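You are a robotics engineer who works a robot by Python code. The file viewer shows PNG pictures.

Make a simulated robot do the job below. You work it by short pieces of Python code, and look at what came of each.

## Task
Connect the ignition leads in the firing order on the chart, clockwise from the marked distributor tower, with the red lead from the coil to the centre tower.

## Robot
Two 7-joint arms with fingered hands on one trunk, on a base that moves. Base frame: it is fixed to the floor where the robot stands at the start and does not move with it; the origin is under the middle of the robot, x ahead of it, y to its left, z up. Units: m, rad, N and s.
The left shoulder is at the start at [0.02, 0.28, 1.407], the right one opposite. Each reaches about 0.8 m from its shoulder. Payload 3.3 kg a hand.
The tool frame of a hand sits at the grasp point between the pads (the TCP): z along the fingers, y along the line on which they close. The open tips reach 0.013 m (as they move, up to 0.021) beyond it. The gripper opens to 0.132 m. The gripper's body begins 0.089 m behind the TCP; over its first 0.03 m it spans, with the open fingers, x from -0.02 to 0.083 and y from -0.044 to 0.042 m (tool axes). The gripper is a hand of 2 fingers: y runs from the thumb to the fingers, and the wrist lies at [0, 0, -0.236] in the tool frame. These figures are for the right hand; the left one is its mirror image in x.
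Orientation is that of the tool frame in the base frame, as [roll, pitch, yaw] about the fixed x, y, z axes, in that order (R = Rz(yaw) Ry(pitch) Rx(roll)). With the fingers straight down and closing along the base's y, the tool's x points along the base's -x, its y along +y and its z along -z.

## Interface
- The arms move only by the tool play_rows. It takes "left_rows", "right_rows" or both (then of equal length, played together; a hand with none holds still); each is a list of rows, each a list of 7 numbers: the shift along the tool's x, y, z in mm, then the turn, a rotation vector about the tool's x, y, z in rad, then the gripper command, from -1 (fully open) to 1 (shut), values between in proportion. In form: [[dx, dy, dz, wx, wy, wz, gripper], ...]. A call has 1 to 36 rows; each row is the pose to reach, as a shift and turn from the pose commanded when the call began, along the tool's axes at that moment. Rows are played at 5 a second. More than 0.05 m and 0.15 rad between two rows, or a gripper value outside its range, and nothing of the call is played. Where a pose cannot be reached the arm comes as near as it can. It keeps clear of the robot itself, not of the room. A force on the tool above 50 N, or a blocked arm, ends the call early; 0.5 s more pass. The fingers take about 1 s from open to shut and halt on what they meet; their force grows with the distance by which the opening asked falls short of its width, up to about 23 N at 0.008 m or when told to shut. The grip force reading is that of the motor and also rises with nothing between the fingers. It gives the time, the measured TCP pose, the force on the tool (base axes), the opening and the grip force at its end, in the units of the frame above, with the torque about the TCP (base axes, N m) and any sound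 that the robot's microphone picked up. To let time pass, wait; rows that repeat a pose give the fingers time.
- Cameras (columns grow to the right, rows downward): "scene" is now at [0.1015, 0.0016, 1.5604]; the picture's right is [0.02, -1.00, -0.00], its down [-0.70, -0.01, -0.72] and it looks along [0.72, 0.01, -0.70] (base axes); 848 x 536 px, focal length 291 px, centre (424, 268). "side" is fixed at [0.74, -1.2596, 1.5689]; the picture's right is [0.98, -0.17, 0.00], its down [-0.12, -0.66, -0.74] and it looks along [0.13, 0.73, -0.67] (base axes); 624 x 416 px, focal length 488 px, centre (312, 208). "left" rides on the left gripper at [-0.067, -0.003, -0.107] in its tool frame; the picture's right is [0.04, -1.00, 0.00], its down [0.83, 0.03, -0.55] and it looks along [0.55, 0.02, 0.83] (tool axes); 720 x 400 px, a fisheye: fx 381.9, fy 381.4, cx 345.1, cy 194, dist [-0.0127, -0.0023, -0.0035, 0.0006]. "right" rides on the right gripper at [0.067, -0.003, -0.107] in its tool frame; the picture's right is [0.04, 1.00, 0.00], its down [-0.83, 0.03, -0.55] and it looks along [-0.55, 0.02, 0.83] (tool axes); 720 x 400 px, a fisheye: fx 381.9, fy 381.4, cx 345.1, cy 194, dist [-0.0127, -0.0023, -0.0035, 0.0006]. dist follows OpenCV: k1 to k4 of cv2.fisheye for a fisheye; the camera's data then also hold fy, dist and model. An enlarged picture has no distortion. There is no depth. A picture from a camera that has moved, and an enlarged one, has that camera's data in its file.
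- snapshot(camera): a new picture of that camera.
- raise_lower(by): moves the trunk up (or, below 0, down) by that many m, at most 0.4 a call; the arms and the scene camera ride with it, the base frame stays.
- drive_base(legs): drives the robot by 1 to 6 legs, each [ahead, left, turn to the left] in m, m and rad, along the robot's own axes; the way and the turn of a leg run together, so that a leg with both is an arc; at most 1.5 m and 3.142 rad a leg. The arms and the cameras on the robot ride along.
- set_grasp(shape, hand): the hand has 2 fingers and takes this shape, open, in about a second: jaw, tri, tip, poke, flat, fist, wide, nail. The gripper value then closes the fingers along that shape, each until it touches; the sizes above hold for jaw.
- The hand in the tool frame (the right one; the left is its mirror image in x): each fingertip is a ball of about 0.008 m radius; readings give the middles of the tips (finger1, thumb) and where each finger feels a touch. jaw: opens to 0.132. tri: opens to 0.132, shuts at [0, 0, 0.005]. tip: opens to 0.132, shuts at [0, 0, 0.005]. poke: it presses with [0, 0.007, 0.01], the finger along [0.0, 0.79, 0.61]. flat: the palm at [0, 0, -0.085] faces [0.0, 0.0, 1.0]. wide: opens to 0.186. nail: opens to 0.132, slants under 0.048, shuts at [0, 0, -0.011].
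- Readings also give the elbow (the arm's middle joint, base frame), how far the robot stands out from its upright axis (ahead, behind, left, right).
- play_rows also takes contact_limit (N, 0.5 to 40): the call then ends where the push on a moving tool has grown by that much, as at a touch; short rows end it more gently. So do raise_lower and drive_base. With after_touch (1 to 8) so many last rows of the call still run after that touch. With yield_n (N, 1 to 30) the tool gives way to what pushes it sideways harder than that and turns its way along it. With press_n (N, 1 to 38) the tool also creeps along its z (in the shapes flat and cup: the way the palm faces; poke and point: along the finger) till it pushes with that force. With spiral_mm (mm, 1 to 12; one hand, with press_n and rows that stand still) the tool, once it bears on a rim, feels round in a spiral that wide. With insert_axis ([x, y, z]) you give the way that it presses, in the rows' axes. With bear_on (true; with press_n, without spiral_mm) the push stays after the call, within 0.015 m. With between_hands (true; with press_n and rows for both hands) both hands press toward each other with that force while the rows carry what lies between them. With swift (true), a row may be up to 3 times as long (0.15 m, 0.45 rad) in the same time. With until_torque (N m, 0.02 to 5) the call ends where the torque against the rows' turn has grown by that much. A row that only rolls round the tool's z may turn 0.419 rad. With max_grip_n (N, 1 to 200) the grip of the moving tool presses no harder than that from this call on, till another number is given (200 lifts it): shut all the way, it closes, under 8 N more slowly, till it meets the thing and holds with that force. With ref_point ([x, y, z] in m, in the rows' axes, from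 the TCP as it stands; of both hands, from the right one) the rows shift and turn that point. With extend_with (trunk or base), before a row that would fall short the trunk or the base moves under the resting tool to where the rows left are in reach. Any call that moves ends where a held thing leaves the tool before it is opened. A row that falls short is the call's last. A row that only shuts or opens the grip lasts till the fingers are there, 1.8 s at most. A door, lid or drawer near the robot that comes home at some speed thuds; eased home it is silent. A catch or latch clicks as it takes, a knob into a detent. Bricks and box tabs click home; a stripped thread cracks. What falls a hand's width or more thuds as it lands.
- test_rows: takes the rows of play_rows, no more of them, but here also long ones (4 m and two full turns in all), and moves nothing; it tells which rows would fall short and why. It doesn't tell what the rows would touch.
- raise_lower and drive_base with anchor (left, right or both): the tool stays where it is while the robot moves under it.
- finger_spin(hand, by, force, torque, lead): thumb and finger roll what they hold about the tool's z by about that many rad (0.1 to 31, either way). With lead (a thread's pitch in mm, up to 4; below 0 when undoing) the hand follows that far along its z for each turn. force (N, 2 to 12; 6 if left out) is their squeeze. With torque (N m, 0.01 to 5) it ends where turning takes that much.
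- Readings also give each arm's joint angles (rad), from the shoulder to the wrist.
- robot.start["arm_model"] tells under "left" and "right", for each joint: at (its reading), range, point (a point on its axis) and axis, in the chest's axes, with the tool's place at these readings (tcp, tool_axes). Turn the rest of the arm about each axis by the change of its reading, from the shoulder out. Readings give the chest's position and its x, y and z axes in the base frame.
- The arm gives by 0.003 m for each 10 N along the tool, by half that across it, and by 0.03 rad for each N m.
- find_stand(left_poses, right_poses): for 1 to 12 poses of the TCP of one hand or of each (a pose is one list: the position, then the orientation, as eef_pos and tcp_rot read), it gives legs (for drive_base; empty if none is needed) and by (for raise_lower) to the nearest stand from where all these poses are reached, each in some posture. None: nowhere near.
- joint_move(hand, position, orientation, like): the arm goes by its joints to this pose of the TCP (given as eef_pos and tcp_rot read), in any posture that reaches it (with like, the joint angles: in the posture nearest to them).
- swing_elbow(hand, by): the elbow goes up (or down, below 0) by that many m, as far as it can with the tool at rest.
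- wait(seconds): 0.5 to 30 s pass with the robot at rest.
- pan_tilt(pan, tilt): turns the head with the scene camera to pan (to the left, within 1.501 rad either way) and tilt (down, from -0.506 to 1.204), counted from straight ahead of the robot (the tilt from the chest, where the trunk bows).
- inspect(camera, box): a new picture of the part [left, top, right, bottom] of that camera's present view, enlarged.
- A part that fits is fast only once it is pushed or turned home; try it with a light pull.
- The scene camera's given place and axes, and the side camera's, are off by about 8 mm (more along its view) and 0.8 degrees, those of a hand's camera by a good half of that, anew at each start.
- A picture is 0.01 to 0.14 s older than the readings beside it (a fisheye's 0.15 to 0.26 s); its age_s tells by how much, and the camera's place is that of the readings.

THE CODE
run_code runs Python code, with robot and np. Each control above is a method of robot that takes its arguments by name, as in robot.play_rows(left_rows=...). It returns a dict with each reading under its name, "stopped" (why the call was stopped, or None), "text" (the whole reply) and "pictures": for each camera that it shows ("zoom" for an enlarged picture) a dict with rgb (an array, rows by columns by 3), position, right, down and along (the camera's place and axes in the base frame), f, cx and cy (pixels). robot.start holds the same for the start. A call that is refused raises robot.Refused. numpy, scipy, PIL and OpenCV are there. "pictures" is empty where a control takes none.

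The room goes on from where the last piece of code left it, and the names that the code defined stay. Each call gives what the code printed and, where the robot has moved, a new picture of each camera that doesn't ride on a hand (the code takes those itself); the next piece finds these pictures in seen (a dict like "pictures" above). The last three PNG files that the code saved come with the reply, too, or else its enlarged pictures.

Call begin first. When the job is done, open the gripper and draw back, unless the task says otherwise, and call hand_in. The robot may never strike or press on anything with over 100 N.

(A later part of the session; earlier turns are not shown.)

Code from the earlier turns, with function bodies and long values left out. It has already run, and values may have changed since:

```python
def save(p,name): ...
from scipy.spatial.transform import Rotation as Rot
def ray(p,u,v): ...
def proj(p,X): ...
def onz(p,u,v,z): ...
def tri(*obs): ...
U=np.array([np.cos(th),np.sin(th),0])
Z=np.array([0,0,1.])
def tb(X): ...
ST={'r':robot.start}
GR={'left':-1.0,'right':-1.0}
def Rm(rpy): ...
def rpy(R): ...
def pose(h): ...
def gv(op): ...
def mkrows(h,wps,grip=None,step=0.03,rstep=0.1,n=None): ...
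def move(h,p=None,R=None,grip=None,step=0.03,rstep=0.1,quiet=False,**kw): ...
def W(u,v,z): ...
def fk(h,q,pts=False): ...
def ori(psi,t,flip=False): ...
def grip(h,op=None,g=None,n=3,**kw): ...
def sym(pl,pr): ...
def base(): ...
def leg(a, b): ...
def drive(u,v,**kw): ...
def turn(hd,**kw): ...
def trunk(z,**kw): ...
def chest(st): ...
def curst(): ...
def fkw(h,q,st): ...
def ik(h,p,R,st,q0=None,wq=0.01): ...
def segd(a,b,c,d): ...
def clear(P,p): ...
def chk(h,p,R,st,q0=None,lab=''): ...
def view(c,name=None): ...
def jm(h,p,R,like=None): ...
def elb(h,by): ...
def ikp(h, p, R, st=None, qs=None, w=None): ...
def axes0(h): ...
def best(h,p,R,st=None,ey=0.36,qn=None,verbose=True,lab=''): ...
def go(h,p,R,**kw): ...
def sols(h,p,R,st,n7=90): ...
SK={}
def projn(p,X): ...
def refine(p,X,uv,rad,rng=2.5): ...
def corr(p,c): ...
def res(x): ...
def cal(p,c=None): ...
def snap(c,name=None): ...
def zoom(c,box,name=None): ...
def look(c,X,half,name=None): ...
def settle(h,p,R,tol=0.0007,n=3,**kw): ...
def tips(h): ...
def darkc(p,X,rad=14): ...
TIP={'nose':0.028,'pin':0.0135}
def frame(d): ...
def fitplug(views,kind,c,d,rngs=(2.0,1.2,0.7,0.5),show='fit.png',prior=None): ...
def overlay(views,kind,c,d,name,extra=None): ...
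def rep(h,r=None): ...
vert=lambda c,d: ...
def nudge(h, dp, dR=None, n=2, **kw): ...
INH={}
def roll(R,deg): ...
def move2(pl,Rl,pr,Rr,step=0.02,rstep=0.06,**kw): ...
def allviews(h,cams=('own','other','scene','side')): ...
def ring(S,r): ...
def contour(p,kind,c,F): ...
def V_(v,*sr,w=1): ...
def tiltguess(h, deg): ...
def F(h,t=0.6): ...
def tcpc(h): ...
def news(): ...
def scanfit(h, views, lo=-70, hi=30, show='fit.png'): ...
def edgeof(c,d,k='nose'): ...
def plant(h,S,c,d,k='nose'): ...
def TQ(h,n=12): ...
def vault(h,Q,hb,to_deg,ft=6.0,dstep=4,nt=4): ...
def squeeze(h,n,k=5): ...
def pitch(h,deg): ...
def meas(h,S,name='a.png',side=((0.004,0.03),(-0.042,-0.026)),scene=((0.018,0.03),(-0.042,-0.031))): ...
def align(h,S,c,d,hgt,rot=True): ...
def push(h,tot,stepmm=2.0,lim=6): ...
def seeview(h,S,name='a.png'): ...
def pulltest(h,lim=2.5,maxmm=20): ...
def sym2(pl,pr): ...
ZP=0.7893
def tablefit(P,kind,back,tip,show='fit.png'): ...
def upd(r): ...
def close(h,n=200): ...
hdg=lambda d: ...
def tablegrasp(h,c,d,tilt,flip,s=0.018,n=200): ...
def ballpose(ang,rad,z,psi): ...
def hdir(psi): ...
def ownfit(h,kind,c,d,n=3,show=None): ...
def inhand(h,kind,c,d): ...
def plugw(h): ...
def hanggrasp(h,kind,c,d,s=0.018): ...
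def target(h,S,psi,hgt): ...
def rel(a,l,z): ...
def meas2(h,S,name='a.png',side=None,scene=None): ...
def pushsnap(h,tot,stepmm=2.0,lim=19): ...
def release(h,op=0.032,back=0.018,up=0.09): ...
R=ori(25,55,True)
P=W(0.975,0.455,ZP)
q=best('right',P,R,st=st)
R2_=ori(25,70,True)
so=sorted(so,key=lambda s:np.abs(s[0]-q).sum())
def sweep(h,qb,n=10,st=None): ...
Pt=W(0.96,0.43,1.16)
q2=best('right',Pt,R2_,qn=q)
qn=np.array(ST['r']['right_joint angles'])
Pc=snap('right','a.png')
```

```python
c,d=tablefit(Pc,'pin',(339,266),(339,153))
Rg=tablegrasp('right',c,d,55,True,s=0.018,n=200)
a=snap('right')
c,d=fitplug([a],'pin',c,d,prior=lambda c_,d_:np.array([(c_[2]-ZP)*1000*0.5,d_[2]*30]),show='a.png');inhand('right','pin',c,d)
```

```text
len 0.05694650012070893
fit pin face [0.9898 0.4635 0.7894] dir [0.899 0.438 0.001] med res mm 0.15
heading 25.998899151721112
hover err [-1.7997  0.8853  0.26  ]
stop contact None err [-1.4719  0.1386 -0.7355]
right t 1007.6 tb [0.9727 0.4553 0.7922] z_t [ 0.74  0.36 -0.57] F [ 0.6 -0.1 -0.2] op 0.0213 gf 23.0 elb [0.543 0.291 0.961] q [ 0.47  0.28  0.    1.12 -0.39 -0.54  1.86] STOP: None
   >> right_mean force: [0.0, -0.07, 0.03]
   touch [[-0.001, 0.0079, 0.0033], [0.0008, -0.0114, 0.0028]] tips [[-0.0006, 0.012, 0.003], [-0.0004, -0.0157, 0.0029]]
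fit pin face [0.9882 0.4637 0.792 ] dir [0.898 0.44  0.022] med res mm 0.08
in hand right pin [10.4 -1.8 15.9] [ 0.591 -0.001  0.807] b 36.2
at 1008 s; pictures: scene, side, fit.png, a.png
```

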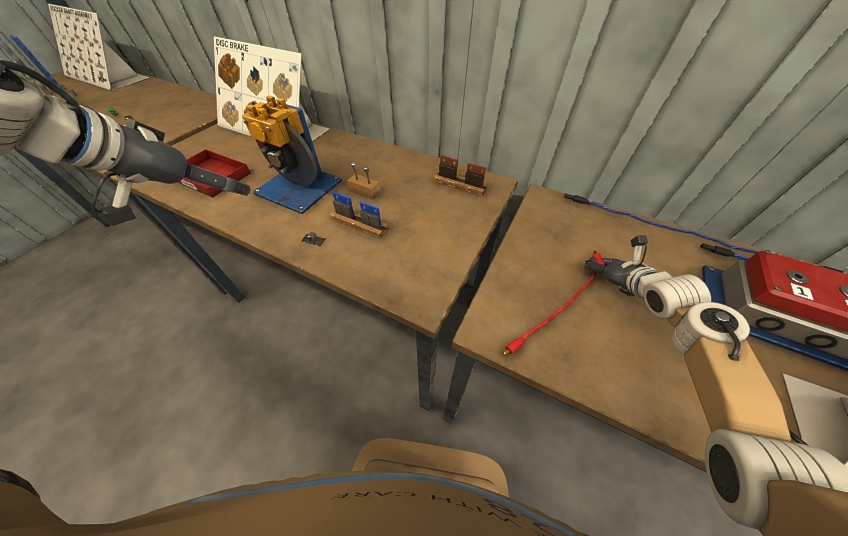

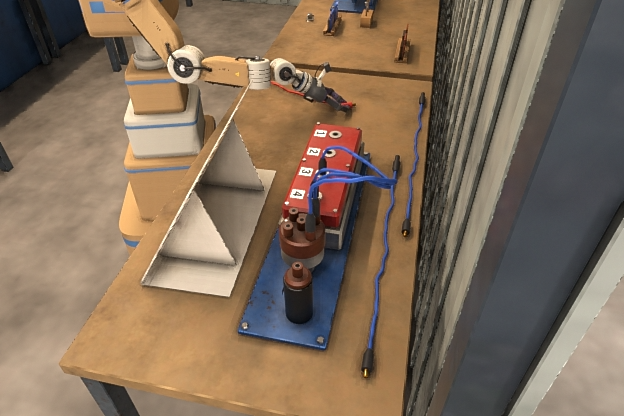

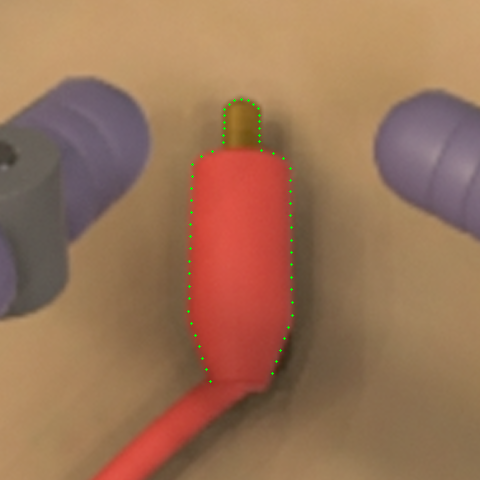

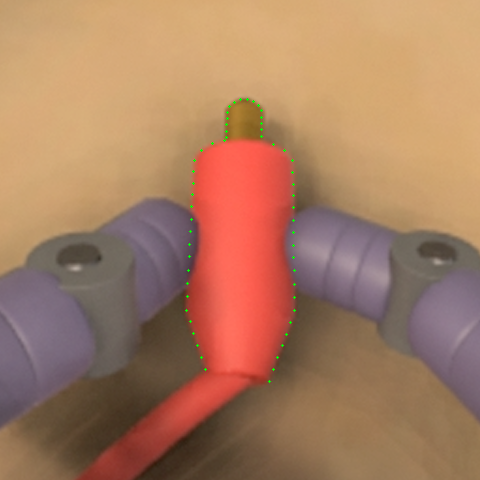

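```python
move('right',W(0.975,0.455,0.86),None,step=0.012,quiet=True)
move('right',W(0.97,0.46,1.0),ori(30,85,True),step=0.02,rstep=0.06,contact_limit=6);news()
st=curst()
for hd in (20,10,0):
  for z in (1.2,1.3):
    best('right',W(0.78,0.54,1.14),ori(50+hd,120,True),st=[st[0],st[1],hd,z],lab=str((hd,z)))
    best('right',W(0.78,0.54,1.32),ori(50+hd,120,True),st=[st[0],st[1],hd,z],lab=str((hd,z)))
    best('left',W(0.78,0.54,0.98),ori(-43+hd,30,True),st=[st[0],st[1],hd,z],lab=str((hd,z)))
```

```text
right t 1015.9 tb [0.971  0.4592 0.998 ] z_t [ 0.86  0.5  -0.09] F [-0.5  0.3 -0.2] op 0.0213 gf 22.7 elb [0.52  0.279 0.946] q [ 0.37  0.29  0.21  1.59 -0.53 -0.36  1.95] STOP: None
(20, 1.2)   best right mg 0.56 q [ 0.23  0.25  0.3   1.81 -0.91  0.4   2.18] elb [0.49 0.28 0.93] wr [0.71 0.35 1.02] chart [0.294, 0.22, 0.22, 0.261] fkerr 0.0004
(20, 1.2)   best right mg 0.35 q [ 0.68  0.23  0.42  2.02 -1.09 -0.01  2.65] elb [0.59 0.32 1.  ] wr [0.71 0.35 1.2 ] chart [0.284, 0.262, 0.263, 0.317] fkerr 0.0004
(20, 1.2)   no solution
(20, 1.3)   best right mg 0.56 q [ 0.17  0.3   0.17  1.49 -0.9   0.67  1.88] elb [0.48 0.26 1.03] wr [0.71 0.35 1.02] chart [0.335, 0.223, 0.223, 0.261] fkerr 0.0004
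(20, 1.3)   best right mg 0.55 q [ 0.37  0.26  0.34  1.96 -0.92  0.22  2.41] elb [0.52 0.29 1.05] wr [0.71 0.35 1.2 ] chart [0.321, 0.275, 0.275, 0.317] fkerr 0.0004
(20, 1.3)   no solution
(10, 1.2)   best right mg 0.58 q [ 0.31  0.17  0.01  1.75 -0.69  0.29  2.08] elb [0.45 0.28 0.93] wr [0.68 0.36 1.02] chart [0.319, 0.253, 0.253, 0.286] fkerr 0.0004
(10, 1.2)   best right mg 0.52 q [ 0.7   0.16  0.08  1.96 -0.8  -0.15  2.48] elb [0.54 0.3  1.  ] wr [0.68 0.36 1.2 ] chart [0.295, 0.29, 0.292, 0.34] fkerr 0.0004
(10, 1.2)   no solution
(10, 1.3)   best right mg 0.70 q [ 0.26  0.3  -0.25  1.47 -0.45  0.64  1.98] elb [0.44 0.25 1.04] wr [0.68 0.36 1.02] chart [0.355, 0.264, 0.264, 0.286] fkerr 0.0003
(10, 1.3)   best right mg 0.60 q [ 0.44  0.26 -0.07  1.91 -0.57  0.11  2.31] elb [0.49 0.26 1.06] wr [0.68 0.36 1.2 ] chart [0.337, 0.305, 0.305, 0.34] fkerr 0.0004
(10, 1.3)   best left mg 0.00 q [ 1.13 -0.4  -0.78  0.62 -0.88 -0.91 -0.55] elb [0.49 0.77 1.21] wr [0.68 0.6  1.18] chart [0.761, 0.612, 0.541, 0.438] fkerr 0.0010
(0, 1.2)   best right mg 0.75 q [ 0.54  0.35 -0.73  1.68  0.07  0.27  2.25] elb [0.44 0.22 0.97] wr [0.65 0.38 1.02] chart [0.311, 0.291, 0.296, 0.315] fkerr 0.0003
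(0, 1.2)   best right mg 0.55 q [ 0.84  0.27 -0.5   1.87 -0.23 -0.19  2.45] elb [0.51 0.23 1.03] wr [0.65 0.38 1.2 ] chart [0.294, 0.294, 0.329, 0.369] fkerr 0.0003
(0, 1.2)   best left mg 0.36 q [ 1.73 -0.05 -1.65  1.12 -1.09 -0.04  0.45] elb [0.57 0.82 1.24] wr [0.69 0.62 1.18] chart [0.785, 0.602, 0.554, 0.438] fkerr 0.0013
(0, 1.3)   best right mg 0.55 q [ 0.61  0.37 -1.17  1.33  0.55  0.53  2.45] elb [0.45 0.22 1.08] wr [0.65 0.38 1.02] chart [0.355, 0.313, 0.313, 0.315] fkerr 0.0005
(0, 1.3)   best right mg 0.69 q [ 0.64  0.33 -0.63  1.81 -0.06  0.04  2.31] elb [0.47 0.22 1.09] wr [0.65 0.38 1.2 ] chart [0.349, 0.339, 0.343, 0.368] fkerr 0.0003
(0, 1.3)   best left mg 0.36 q [ 1.41 -0.05 -1.5   1.03 -1.03 -0.31  0.18] elb [0.57 0.82 1.25] wr [0.69 0.62 1.18] chart [0.788, 0.608, 0.554, 0.438] fkerr 0.0013
at 1016 s; pictures: scene, side
```

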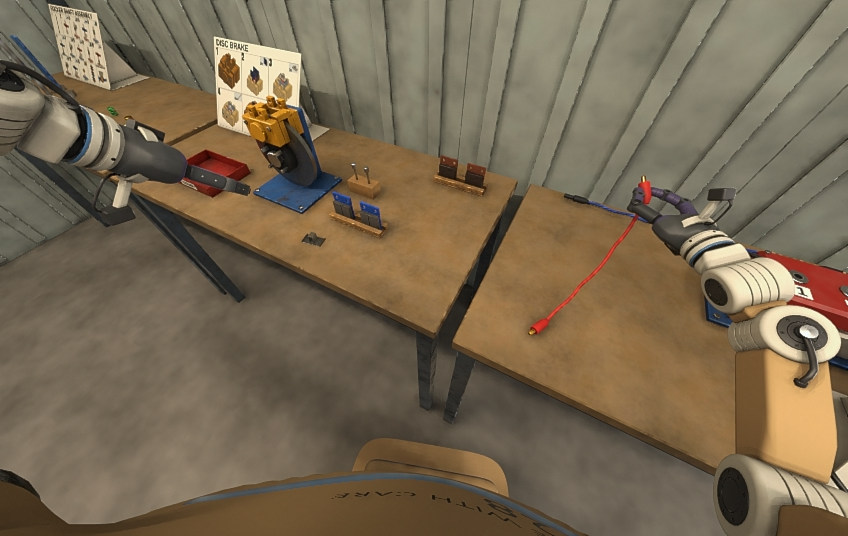

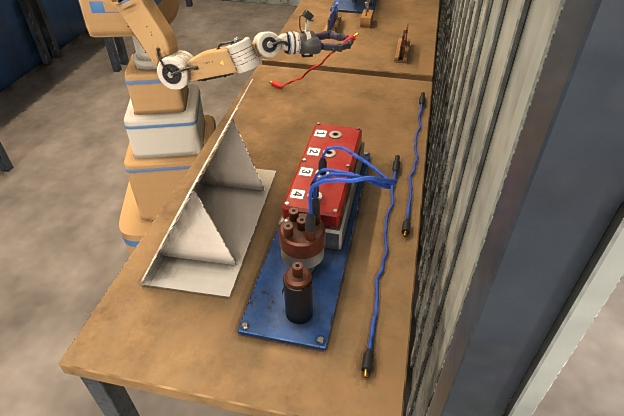

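```python
move('right',W(0.77,0.54,1.13),ori(50,120,True),step=0.012,rstep=0.05,contact_limit=6);news()
trunk(1.3,anchor='right');turn(-4,anchor='right');rep('right');rep('left');news()
upd(robot.pan_tilt(pan=0.0,tilt=0.85))
```

```text
right t 1026.4 tb [0.7691 0.5396 1.1314] z_t [0.56 0.66 0.5 ] F [-0.  -1.2 -1. ] op 0.0213 gf 22.9 elb [0.407 0.306 0.908] q [ 0.01  0.07  0.21  2.1  -0.58  0.14  1.97] STOP: None
chest [0.4679, 0.4292, 1.2977] stop None
base [ 0.26    0.5778 -4.4952] stop None
right t 1032.6 tb [0.7705 0.536  1.1312] z_t [0.57 0.66 0.5 ] F [-0.8  0.  -0.7] op 0.0213 gf 23.4 elb [0.388 0.302 1.036] q [ 0.37 -0.04 -0.22  1.25 -0.69  0.52  1.64] STOP: None
left t 1032.6 tb [0.7311 0.913  1.1687] z_t [ 0.61 -0.21 -0.76] F [0.8 0.2 0.3] op 0.0311 gf 0.0 elb [0.433 1.116 1.31 ] q [ 1.55  1.26 -0.99  2.13 -1.46 -0.11  0.58] STOP: None
at 1034 s; pictures: scene, side
```

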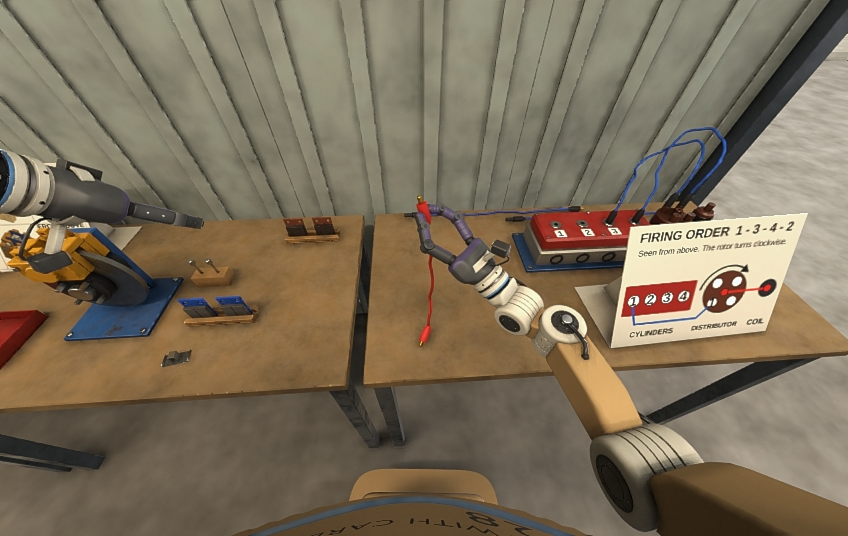

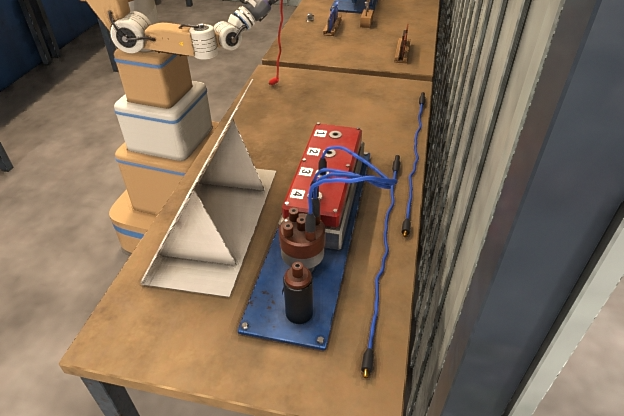

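```python
move('right',W(0.745,0.545,1.17),None,step=0.003,quiet=True)
move('right',W(0.745,0.545,1.30),None,step=0.008);news()
RL=ori(-47,30,True)
best('left',W(0.745,0.545,0.965),RL)
move('left',W(0.745,0.545,0.965)-hdir(-47)*0.07+Z*0.02,RL,contact_limit=6);news()
upd(robot.wait(seconds=3))
a=snap('left','a.png');b=look('side',W(0.745,0.545,0.96),35,'b.png');c_=look('scene',W(0.745,0.545,0.96),50,'c.png')
```

```text
right t 1041.8 tb [0.7445 0.5446 1.299 ] z_t [0.57 0.66 0.5 ] F [ 0.2 -0.1 -1. ] op 0.0213 gf 22.8 elb [0.401 0.329 1.04 ] q [ 0.4  -0.14 -0.14  1.84 -0.68 -0.04  1.96] STOP: None
   best left mg 0.55 q [ 1.52  0.15 -1.77  1.44 -0.9  -0.29  0.48] elb [0.6  0.85 1.28] wr [0.66 0.63 1.17] chart [0.814, 0.615, 0.567, 0.446] fkerr 0.0013
left t 1057.1 tb [0.6965 0.596  0.9855] z_t [ 0.34 -0.36 -0.87] F [ 0.8 -0.  -0.2] op 0.0311 gf 0.1 elb [0.588 0.909 1.267] q [ 1.49  0.36 -1.62  1.84 -1.09 -0.44  0.62] STOP: None
at 1060 s; pictures: scene, side, a.png, b.png, c.png
```

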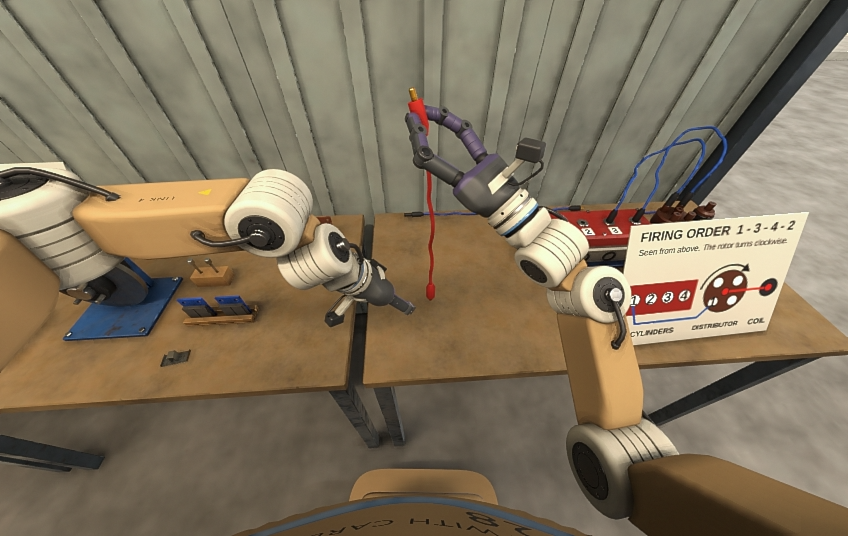

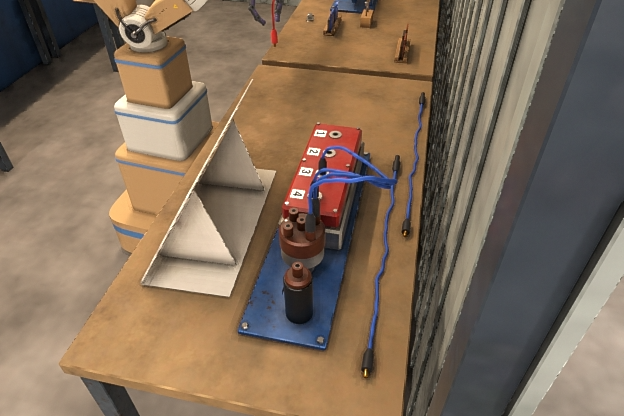

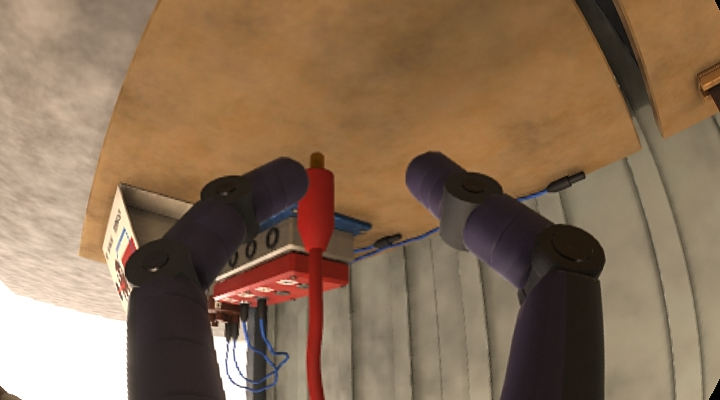

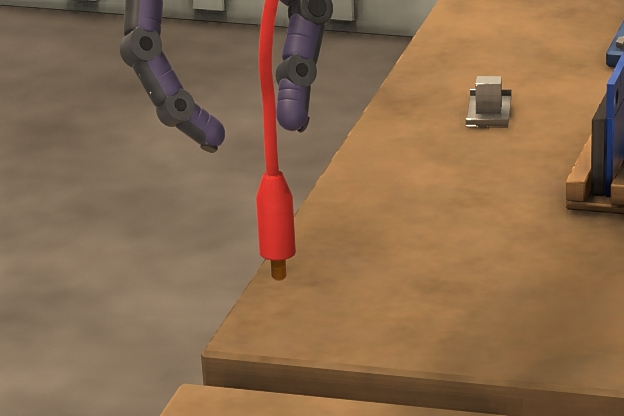

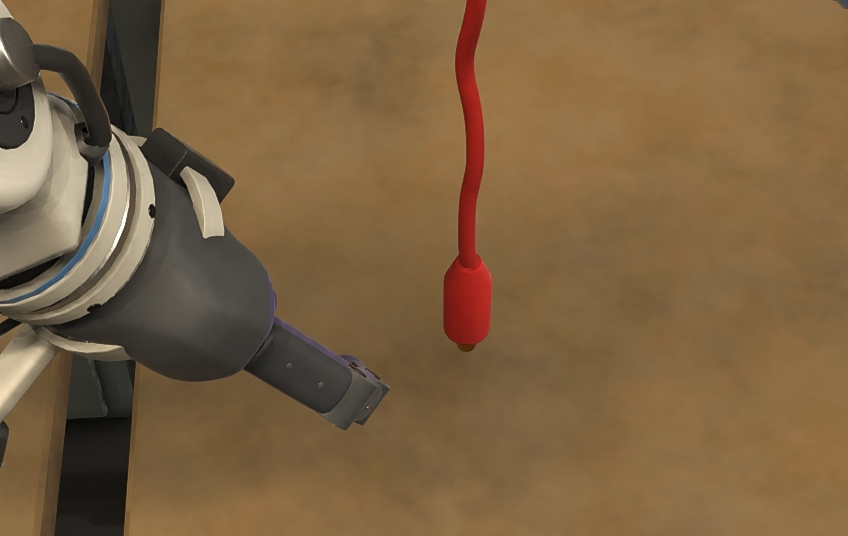

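```python
T=tri((a,317,153),(b,279,277),(c_,466,349));print(T)
T=T[0] if isinstance(T,tuple) else T
c,d=fitplug([a,b,c_],'pin',T+Z*0.013,-Z,rngs=(4,3,2,1.2,.7,.5),show='a.png')
c,d=ownfit('left','pin',c,d,n=4,show='fit.png')
```

```text
(array([0.879 , 0.1995, 0.9256]), [1.0, 0.9, 1.6])
fit pin face [0.7304 0.5288 0.9389] dir [-0.008  0.004 -1.   ] med res mm 0.10
  spread mm [0.1 0.3 0.2] dir [ 0.003  0.002 -1.   ]
at 1062 s; pictures: scene, side, a.png, fit.png
```

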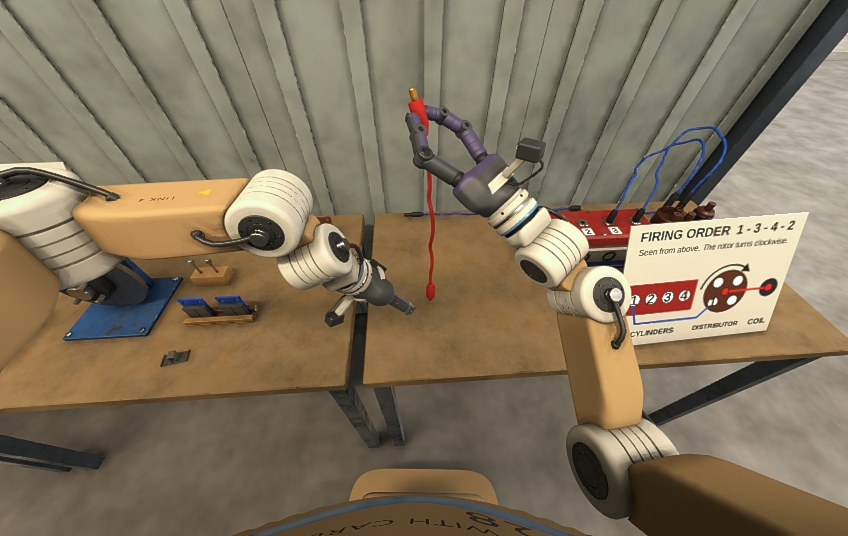

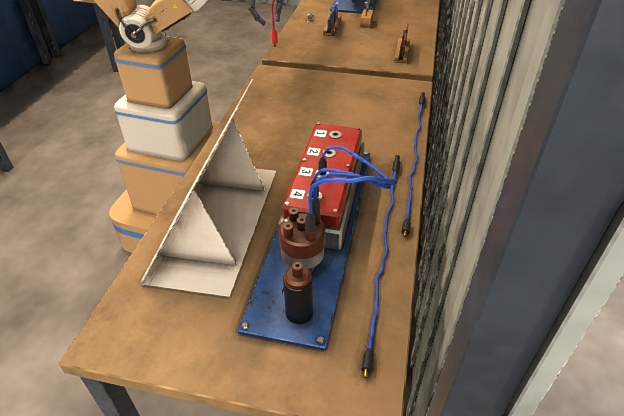

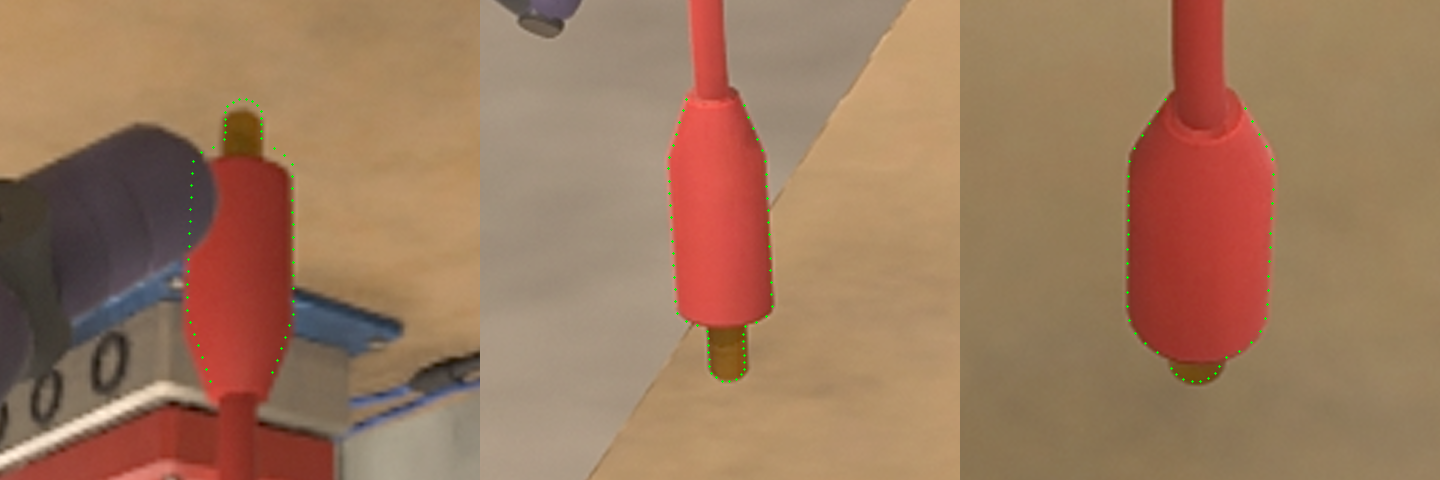

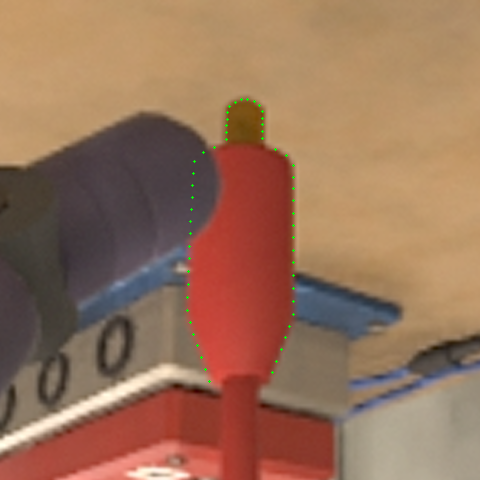

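```python
def prehang(h,c,d,s=0.018,back=0.03):
    R=pose(h)[1];z=R[:,2];hz=np.array([z[0],z[1],0]);hz/=np.linalg.norm(hz)
    e=c-d*s-hz*back-(tcpc(h)+R@np.array([0,-0.0005,0.0038]));nudge(h,e,n=5);upd(robot.wait(seconds=1))
prehang('left',c,d,0.019)
c,d=hanggrasp('left','pin',c,d,s=0.019)
```

```text
spread mm [0.  0.1 0.1] dir [-0.002  0.005 -1.   ]
offset [ 0.6551 -3.6683 -0.8188]
  spread mm [0.  0.1 0. ] dir [-0.003  0.003 -1.   ]
offset [-0.8581  0.4289 -0.2628]
left t 1080.3 tb [0.7269 0.5305 0.9637] z_t [ 0.34 -0.36 -0.87] F [-0.1 -0.2  0.3] op 0.019 gf 23.7 elb [0.59  0.839 1.254] q [ 1.45  0.12 -1.64  1.47 -1.01 -0.4   0.48] STOP: None
   >> left_mean force: [-0.01, -0.03, 0.08]
   touch [[0.0004, 0.0077, 0.003], [0.0003, -0.0104, 0.0027]] tips [[-0.0003, 0.0124, 0.0033], [0.0, -0.0145, 0.0032]]
22.9 [[-0.0001, 0.0083, 0.0029], [0.0005, -0.0102, 0.0028]]
  spread mm [0. 0. 0.] dir [ 0.015  0.007 -1.   ]
in hand left pin [-9.1 -1.  21.3] [-0.496 -0.014  0.868] b 29.7
at 1081 s; pictures: scene, side, fit.png
```

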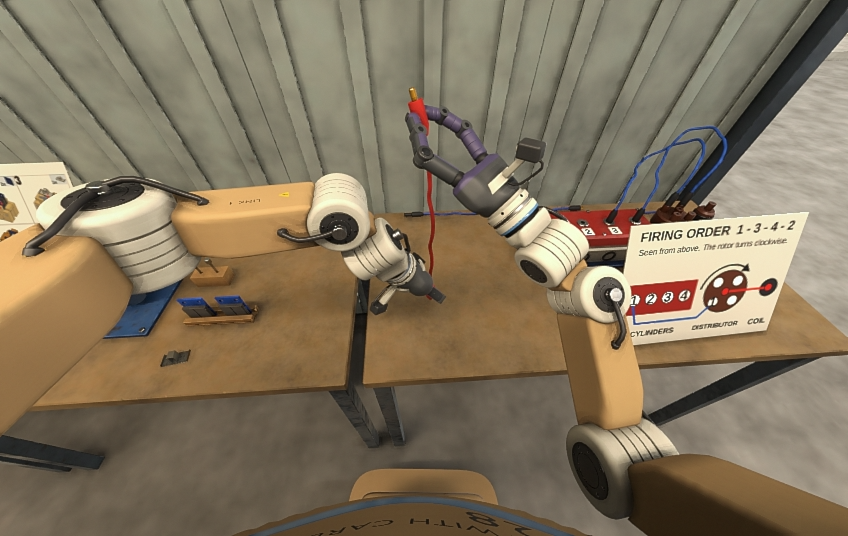

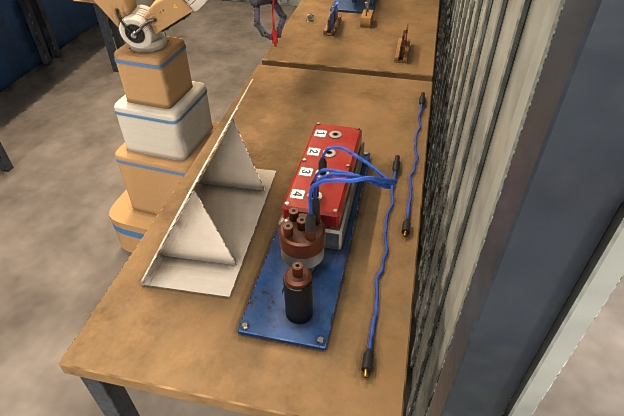

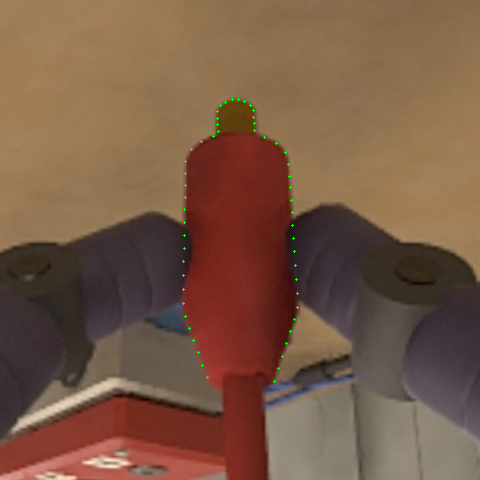

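```python
S=SK['C']
pL,RLc=target('left',S,0,-0.018);pLh,_=target('left',S,0,0.12)
for st in ([0.455,-0.17,-10,1.36],[0.455,-0.17,-18,1.36],[0.455,-0.17,-25,1.36],[0.455,-0.17,-18,1.30],[0.455,-0.17,-18,1.40]):
    print(st)
    best('left',pL,RLc,st=st,lab='L low');best('left',pLh,RLc,st=st,lab='L high')
    for psi,t in ((30,110),(45,110),(60,100)):
        best('right',W(1.005,-0.235,1.26),ori(psi,t,True),st=st,lab='R %d %d'%(psi,t))
```

```text
[0.455, -0.17, -10, 1.36]
L low   best left mg 0.28 q [ 0.9  -0.12 -0.93  0.9  -0.62 -1.23  0.08] elb [0.75 0.   1.19] wr [ 0.88 -0.21  1.16] chart [0.181, 0.152, 0.134, 0.104] fkerr 0.0009
L high   best left mg 0.20 q [ 0.85 -0.2  -0.7   1.29  0.09 -1.73 -0.78] elb [ 0.74 -0.01  1.19] wr [ 0.88 -0.21  1.29] chart [0.183, 0.183, 0.229, 0.172] fkerr 0.0007
R 30 110   best right mg 0.55 q [ 0.97  0.29 -1.54  1.51  0.74 -0.17  2.45] elb [ 0.65 -0.55  1.2 ] wr [ 0.81 -0.35  1.18] chart [0.331, 0.153, 0.149, 0.153] fkerr 0.0006
R 45 110   best right mg 0.55 q [ 0.82  0.31 -1.1   1.43  0.21  0.23  2.45] elb [ 0.63 -0.55  1.17] wr [ 0.85 -0.39  1.18] chart [0.338, 0.177, 0.162, 0.162] fkerr 0.0005
R 60 100   best right mg 0.56 q [ 0.83  0.16 -0.48  1.2  -0.77  0.29  2.15] elb [ 0.65 -0.52  1.18] wr [ 0.89 -0.44  1.22] chart [0.311, 0.252, 0.222, 0.22] fkerr 0.0003
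[0.455, -0.17, -18, 1.36]
L low   best left mg 0.46 q [ 0.9   0.06 -0.92  1.08 -0.99 -1.27  0.52] elb [0.79 0.01 1.19] wr [ 0.88 -0.21  1.16] chart [0.164, 0.16, 0.134, 0.104] fkerr 0.0009
L high   best left mg 0.16 q [ 1.77  0.01 -1.91  1.3  -1.3  -0.24  1.61] elb [ 0.83 -0.02  1.41] wr [ 0.88 -0.21  1.29] chart [0.369, 0.333, 0.268, 0.172] fkerr 0.0012
R 30 110   best right mg 0.51 q [ 0.95  0.1  -1.46  1.32  0.59 -0.04  2.48] elb [ 0.62 -0.52  1.19] wr [ 0.81 -0.35  1.18] chart [0.335, 0.158, 0.151, 0.153] fkerr 0.0005
R 45 110   best right mg 0.52 q [ 0.91  0.12 -1.16  1.19  0.16  0.35  2.48] elb [ 0.61 -0.52  1.19] wr [ 0.85 -0.39  1.18] chart [0.339, 0.179, 0.162, 0.162] fkerr 0.0005
R 60 100   best right mg 0.51 q [ 1.09  0.11 -1.06  0.98 -0.32  0.58  2.48] elb [ 0.64 -0.53  1.24] wr [ 0.89 -0.44  1.22] chart [0.353, 0.25, 0.223, 0.22] fkerr 0.0005
[0.455, -0.17, -25, 1.36]
L low   best left mg 0.52 q [ 0.67  0.15 -0.63  1.34 -0.94 -1.49  0.35] elb [0.79 0.01 1.15] wr [ 0.88 -0.21  1.16] chart [0.122, 0.122, 0.134, 0.104] fkerr 0.0007
L high   best left mg 0.06 q [ 0.73  0.11 -0.66  1.69  0.2  -1.95 -0.75] elb [ 0.79 -0.    1.16] wr [ 0.88 -0.21  1.29] chart [0.13, 0.13, 0.219, 0.172] fkerr 0.0006
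R 30 110   best right mg 0.34 q [ 1.   -0.06 -1.51  1.11  0.57  0.06  2.58] elb [ 0.6  -0.49  1.2 ] wr [ 0.81 -0.35  1.18] chart [0.342, 0.162, 0.152, 0.153] fkerr 0.0006
R 45 110   best right mg 0.33 q [ 1.02 -0.07 -1.34  0.92  0.28  0.47  2.65] elb [ 0.6  -0.5   1.21] wr [ 0.85 -0.39  1.18] chart [0.344, 0.177, 0.162, 0.162] fkerr 0.0006
R 60 100   best right mg 0.28 q [ 1.22 -0.12 -1.34  0.63 -0.06  0.8   2.71] elb [ 0.63 -0.49  1.27] wr [ 0.89 -0.44  1.22] chart [0.357, 0.24, 0.223, 0.22] fkerr 0.0007
[0.455, -0.17, -18, 1.3]
L low   best left mg 0.37 q [ 0.7  -0.03 -0.57  1.36 -0.58 -1.63 -0.15] elb [0.75 0.   1.09] wr [ 0.88 -0.21  1.16] chart [0.094, 0.087, 0.124, 0.104] fkerr 0.0006
L high   best left mg 0.02 q [ 0.9  -0.07 -0.64  1.54  0.15 -1.99 -0.82] elb [ 0.78 -0.02  1.14] wr [ 0.88 -0.21  1.29] chart [0.115, 0.115, 0.216, 0.172] fkerr 0.0006
R 30 110   best right mg 0.53 q [ 1.01  0.13 -1.34  1.47  0.46 -0.16  2.45] elb [ 0.63 -0.53  1.15] wr [ 0.81 -0.35  1.18] chart [0.318, 0.153, 0.149, 0.153] fkerr 0.0005
R 45 110   best right mg 0.52 q [ 0.94  0.12 -1.    1.33 -0.01  0.21  2.45] elb [ 0.62 -0.53  1.14] wr [ 0.85 -0.39  1.18] chart [0.317, 0.176, 0.162, 0.162] fkerr 0.0004
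R 60 100   best right mg 0.51 q [ 1.14  0.11 -0.9   1.07 -0.47  0.45  2.48] elb [ 0.65 -0.54  1.19] wr [ 0.89 -0.44  1.22] chart [0.328, 0.249, 0.223, 0.22] fkerr 0.0005
[0.455, -0.17, -18, 1.4]
L low   best left mg 0.46 q [ 0.85  0.06 -1.02  1.01 -0.72 -1.19  0.35] elb [0.78 0.01 1.22] wr [ 0.88 -0.21  1.16] chart [0.193, 0.169, 0.134, 0.104] fkerr 0.0010
L high   best left mg 0.34 q [ 1.78 -0.06 -2.16  1.31 -1.1  -0.16  1.71] elb [ 0.82 -0.04  1.44] wr [ 0.88 -0.21  1.29] chart [0.409, 0.331, 0.268, 0.172] fkerr 0.0012
R 30 110   best right mg 0.46 q [ 0.9   0.06 -1.52  1.18  0.67  0.07  2.51] elb [ 0.61 -0.5   1.22] wr [ 0.81 -0.35  1.18] chart [0.345, 0.162, 0.152, 0.153] fkerr 0.0006
R 45 110   best right mg 0.48 q [ 0.88  0.08 -1.25  1.05  0.27  0.46  2.51] elb [ 0.61 -0.51  1.22] wr [ 0.85 -0.39  1.18] chart [0.35, 0.181, 0.162, 0.162] fkerr 0.0005
R 60 100   best right mg 0.49 q [ 1.07  0.09 -1.18  0.87 -0.18  0.68  2.51] elb [ 0.64 -0.52  1.27] wr [ 0.89 -0.44  1.22] chart [0.368, 0.249, 0.223, 0.22] fkerr 0.0006
at 1081 s; pictures: none, as the robot has not moved
```

```python
trunk(1.38)
b0=base()
move2(rel(0.50,0.0,1.14),ori(b0[2]-10,32,True),rel(0.505,-0.015,1.46),ori(b0[2]+60,108,True));news()
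print(F('left'),F('right'))
drive(0.26,-0.17)
rep('left');rep('right')
```

```text
chest [0.4686, 0.4261, 1.3818] stop None
left t 1086.1 tb [0.7579 0.5372 1.1403] z_t [ 0.51 -0.13 -0.85] F [ 0.4  0.8 -0.9] op 0.0191 gf 23.2 elb [0.581 0.778 1.388] q [ 1.58 -0.1  -1.46  1.28 -1.45 -0.54  1.13] STOP: None
right t 1086.1 tb [0.7612 0.5243 1.4604] z_t [0.54 0.78 0.32] F [-0.3  0.1  0.7] op 0.02 gf 22.9 elb [0.484 0.27  1.197] q [ 0.78  0.05 -0.11  1.84 -0.9  -0.24  2.47] STOP: None
[ 0.26 -0.18 -0.68] [0.04 0.15 0.03]
base [ 0.2605 -0.1739 -4.3806] stop None
left t 1091.7 tb [ 0.7606 -0.2114  1.1397] z_t [ 0.51 -0.13 -0.85] F [ 0.2 -0.3 -0.1] op 0.0191 gf 22.5 elb [0.585 0.028 1.389] q [ 1.58 -0.1  -1.46  1.28 -1.45 -0.54  1.13] STOP: None
right t 1091.7 tb [ 0.7636 -0.2265  1.461 ] z_t [0.54 0.78 0.31] F [ 0.3 -0.1  0. ] op 0.0199 gf 22.8 elb [ 0.485 -0.484  1.2  ] q [ 0.79  0.05 -0.11  1.84 -0.9  -0.24  2.47] STOP: None
at 1092 s; pictures: scene, side
```

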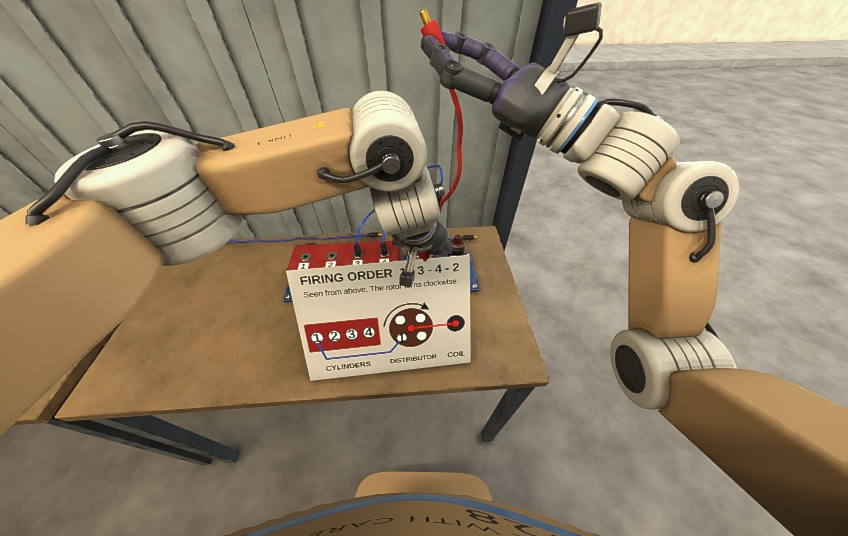

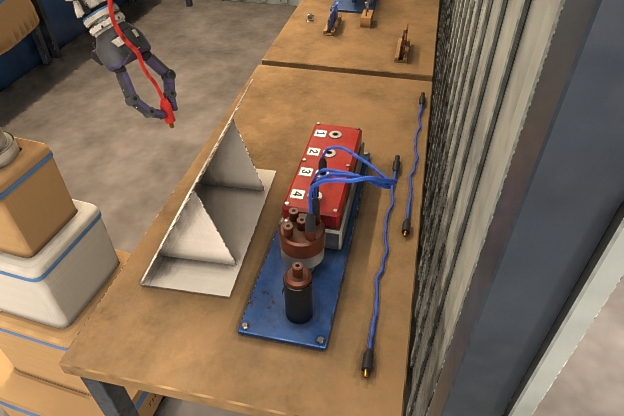

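```python
turn(-18)
drive(0.452,-0.165)
upd(robot.pan_tilt(pan=0.15,tilt=0.9))
rep('left');rep('right');news()
pl,Rl=target('left',S,0,0.12);pl=pl+W(-0.02,0,0)
pr=pl+W(0.012,-0.018,0.322);Rr=ori(55,108,True)
best('left',pl,Rl);best('right',pr,Rr)
move2(pl,Rl,pr,Rr,step=0.015,rstep=0.05);news()
print(F('left'),F('right'))
```

```text
base [  0.2621  -0.1746 -18.2462] stop None
base [  0.4494  -0.1616 -18.0743] stop None
left t 1096.4 tb [ 0.9235 -0.3167  1.1396] z_t [ 0.46 -0.25 -0.85] F [-0.4 -0.2 -0.6] op 0.0191 gf 22.8 elb [ 0.812 -0.043  1.388] q [ 1.58 -0.1  -1.46  1.28 -1.45 -0.54  1.13] STOP: None
right t 1096.4 tb [ 0.9218 -0.3315  1.4612] z_t [0.71 0.63 0.31] F [-0.9 -0.   0.3] op 0.0199 gf 23.0 elb [ 0.592 -0.515  1.202] q [ 0.78  0.05 -0.11  1.84 -0.9  -0.24  2.47] STOP: None
   best left mg 0.25 q [ 1.77 -0.05 -2.03  1.33 -1.22 -0.21  1.71] elb [ 0.82 -0.03  1.43] wr [ 0.86 -0.21  1.29] chart [0.394, 0.331, 0.266, 0.155] fkerr 0.0012
   best right mg 0.50 q [ 1.06  0.1  -0.75  1.26 -0.43  0.29  2.48] elb [ 0.63 -0.53  1.26] wr [ 0.86 -0.42  1.34] chart [0.368, 0.328, 0.321, 0.321] fkerr 0.0004
left t 1099.7 tb [ 0.9798 -0.2192  1.0888] z_t [ 0.5  -0.01 -0.87] F [0.6 0.5 0.2] op 0.0191 gf 23.0 elb [ 0.819 -0.02   1.408] q [ 1.65 -0.02 -1.84  1.26 -1.34 -0.36  1.61] STOP: None
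right t 1099.7 tb [ 0.9938 -0.236   1.4094] z_t [0.55 0.78 0.3 ] F [0.2 0.3 0.8] op 0.0199 gf 23.2 elb [ 0.632 -0.475  1.246] q [ 0.97 -0.1  -0.29  1.15 -0.85  0.13  2.12] STOP: None
[ 0.11  0.11 -0.85] [ 0.1  -0.33 -0.26]
at 1101 s; pictures: scene, side
```

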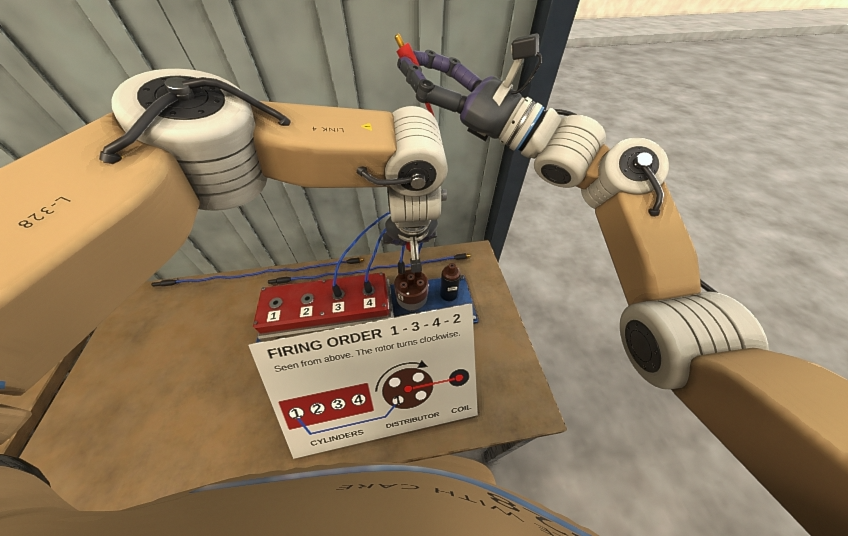

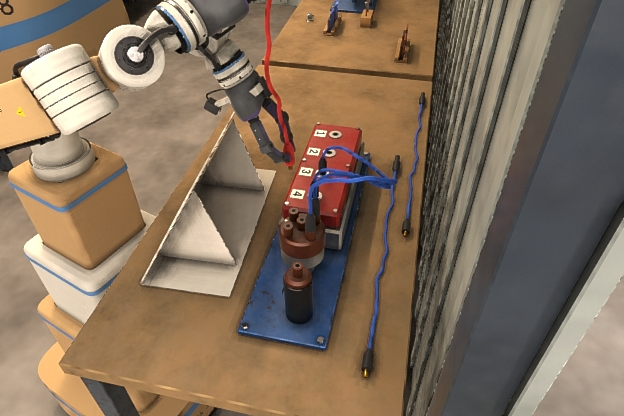

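```python
elb('right',0.04)
pl,Rl=target('left',S,0,0.03)
pr=pl+W(0.012,-0.018,0.320)
move2(pl,Rl,pr,Rr,step=0.012,rstep=0.05,contact_limit=4);news()
print(F('left',1.0),F('right'))
c,d=meas2('left',S,side=((-0.012,0.014),(-0.042,-0.026)))
b=look('side',S+Z*0.05-U*0.06,60,'b.png')
```

```text
right t 1102.3 tb [ 0.9937 -0.2362  1.409 ] z_t [0.55 0.78 0.3 ] F [-0.6  0.8 -0.8] op 0.0199 gf 23.1 elb [ 0.631 -0.548  1.286] q [ 1.16  0.19 -1.03  1.27 -0.15  0.34  2.68] STOP: None
left t 1106.5 tb [ 1.0017 -0.2156  0.9974] z_t [ 0.49 -0.02 -0.87] F [-0.3  0.5  0.2] op 0.0191 gf 23.2 elb [ 0.814 -0.035  1.35 ] q [ 1.48 -0.07 -2.03  1.03 -1.06 -0.37  1.47] STOP: None
right t 1106.5 tb [ 1.0119 -0.2341  1.3208] z_t [0.55 0.78 0.31] F [ 0.2 -1.  -0.5] op 0.0194 gf 23.0 elb [ 0.625 -0.515  1.261] q [ 1.06  0.09 -1.08  0.99 -0.08  0.58  2.55] STOP: None
[ 0.02  0.28 -0.63] [-0.44  0.11 -0.02]
fit pin face [ 1.0057 -0.2153  0.9744] dir [ 0.064  0.003 -0.998] med res mm 0.12
in hand left pin [-8.2 -1.1 23.1] [-0.436 -0.021  0.9  ] b 25.9
tilt 3.7 tip-socket [ 4.1868  1.505  29.5425]
at 1108 s; pictures: scene, side, a.png, b.png
```

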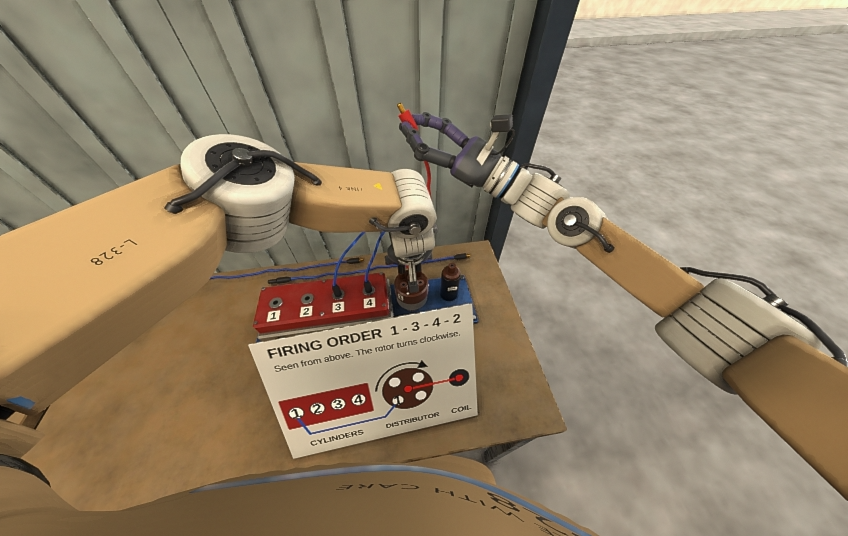

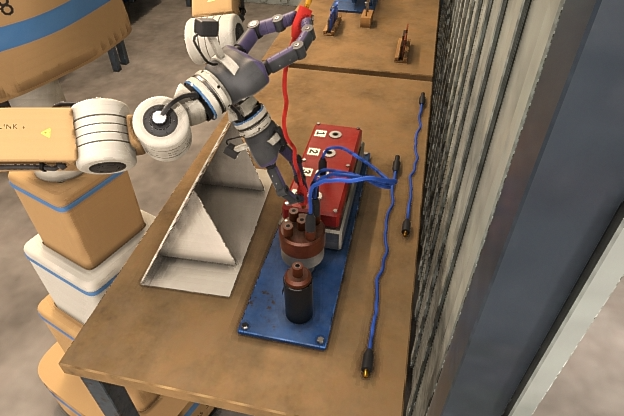

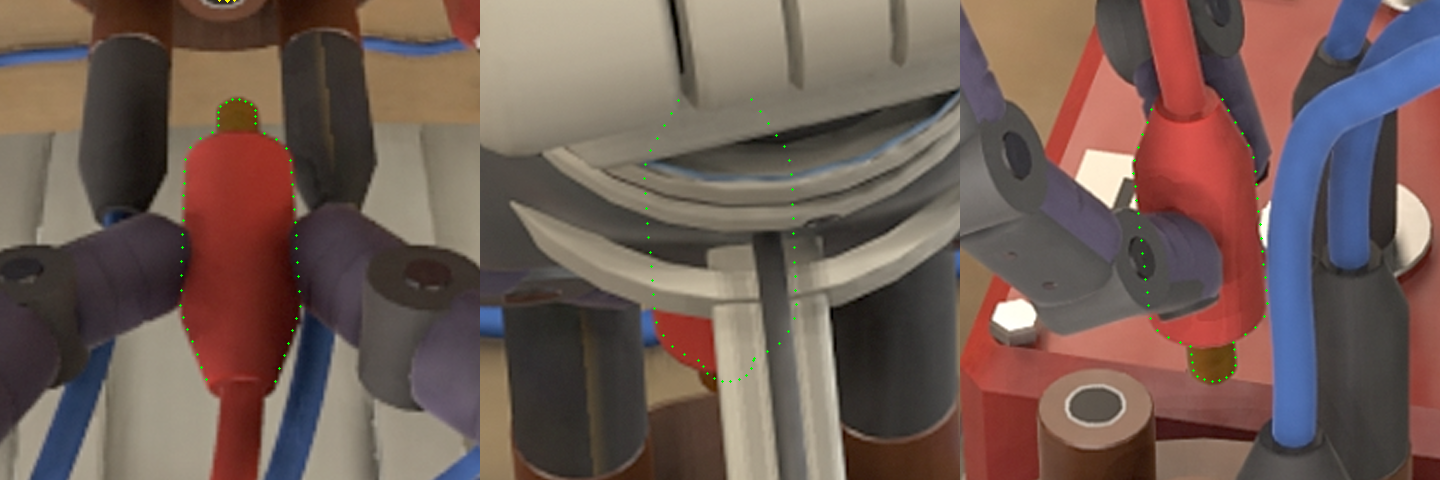

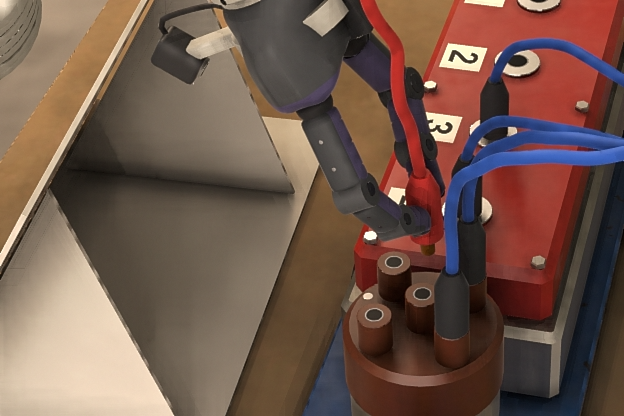

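```python
def align2(S,c,d,hgt,dr=None,rot=True,h='left'):
    o='right' if h=='left' else 'left'
    k=INH[h][0];tip=c+d*TIP[k];P=tcpc(h)
    ax=np.cross(d,-Z);s=np.linalg.norm(ax);w=ax/max(s,1e-9)*np.arcsin(s) if rot else np.zeros(3)
    Pn=S+Z*hgt-Rot.from_rotvec(w).as_matrix()@(tip-P);dp=Pn-P
    dr=dp if dr is None else dp+dr
    n=max(3,int(np.linalg.norm(dp)/0.004));Rh=pose(h)[1];Ro=pose(o)[1]
    rh=[[float(x) for x in list(Rh.T@dp*1000*i/n)+list(Rh.T@w*i/n)+[GR[h]]] for i in range(1,n+1)]
    ro=[[float(x) for x in list(Ro.T@dr*1000*i/n)+[0,0,0]+[GR[o]]] for i in range(1,n+1)]
    r=upd(robot.play_rows(**{h+'_rows':rh,o+'_rows':ro},contact_limit=4));print('stop',r['stopped']);news();return F(h,0.8)
print(align2(S,c,d,0.005,dr=W(0.012,0,-0.004)))
c,d=meas2('left',S,side=((-0.012,0.014),(-0.042,-0.026)))
print(tb(tcpc('right')-tcpc('left')))
```

```text
stop None
[ 0.08 -0.16 -0.64]
fit pin face [ 1.0018 -0.216   0.9494] dir [ 0.004 -0.002 -1.   ] med res mm 0.10
in hand left pin [-8.5 -1.2 22.7] [-0.438 -0.015  0.899] b 26.0
tilt 0.3 tip-socket [-0.5526  0.7248  4.4658]
[ 0.022  -0.0196  0.3164]
at 1111 s; pictures: scene, side, a.png
```

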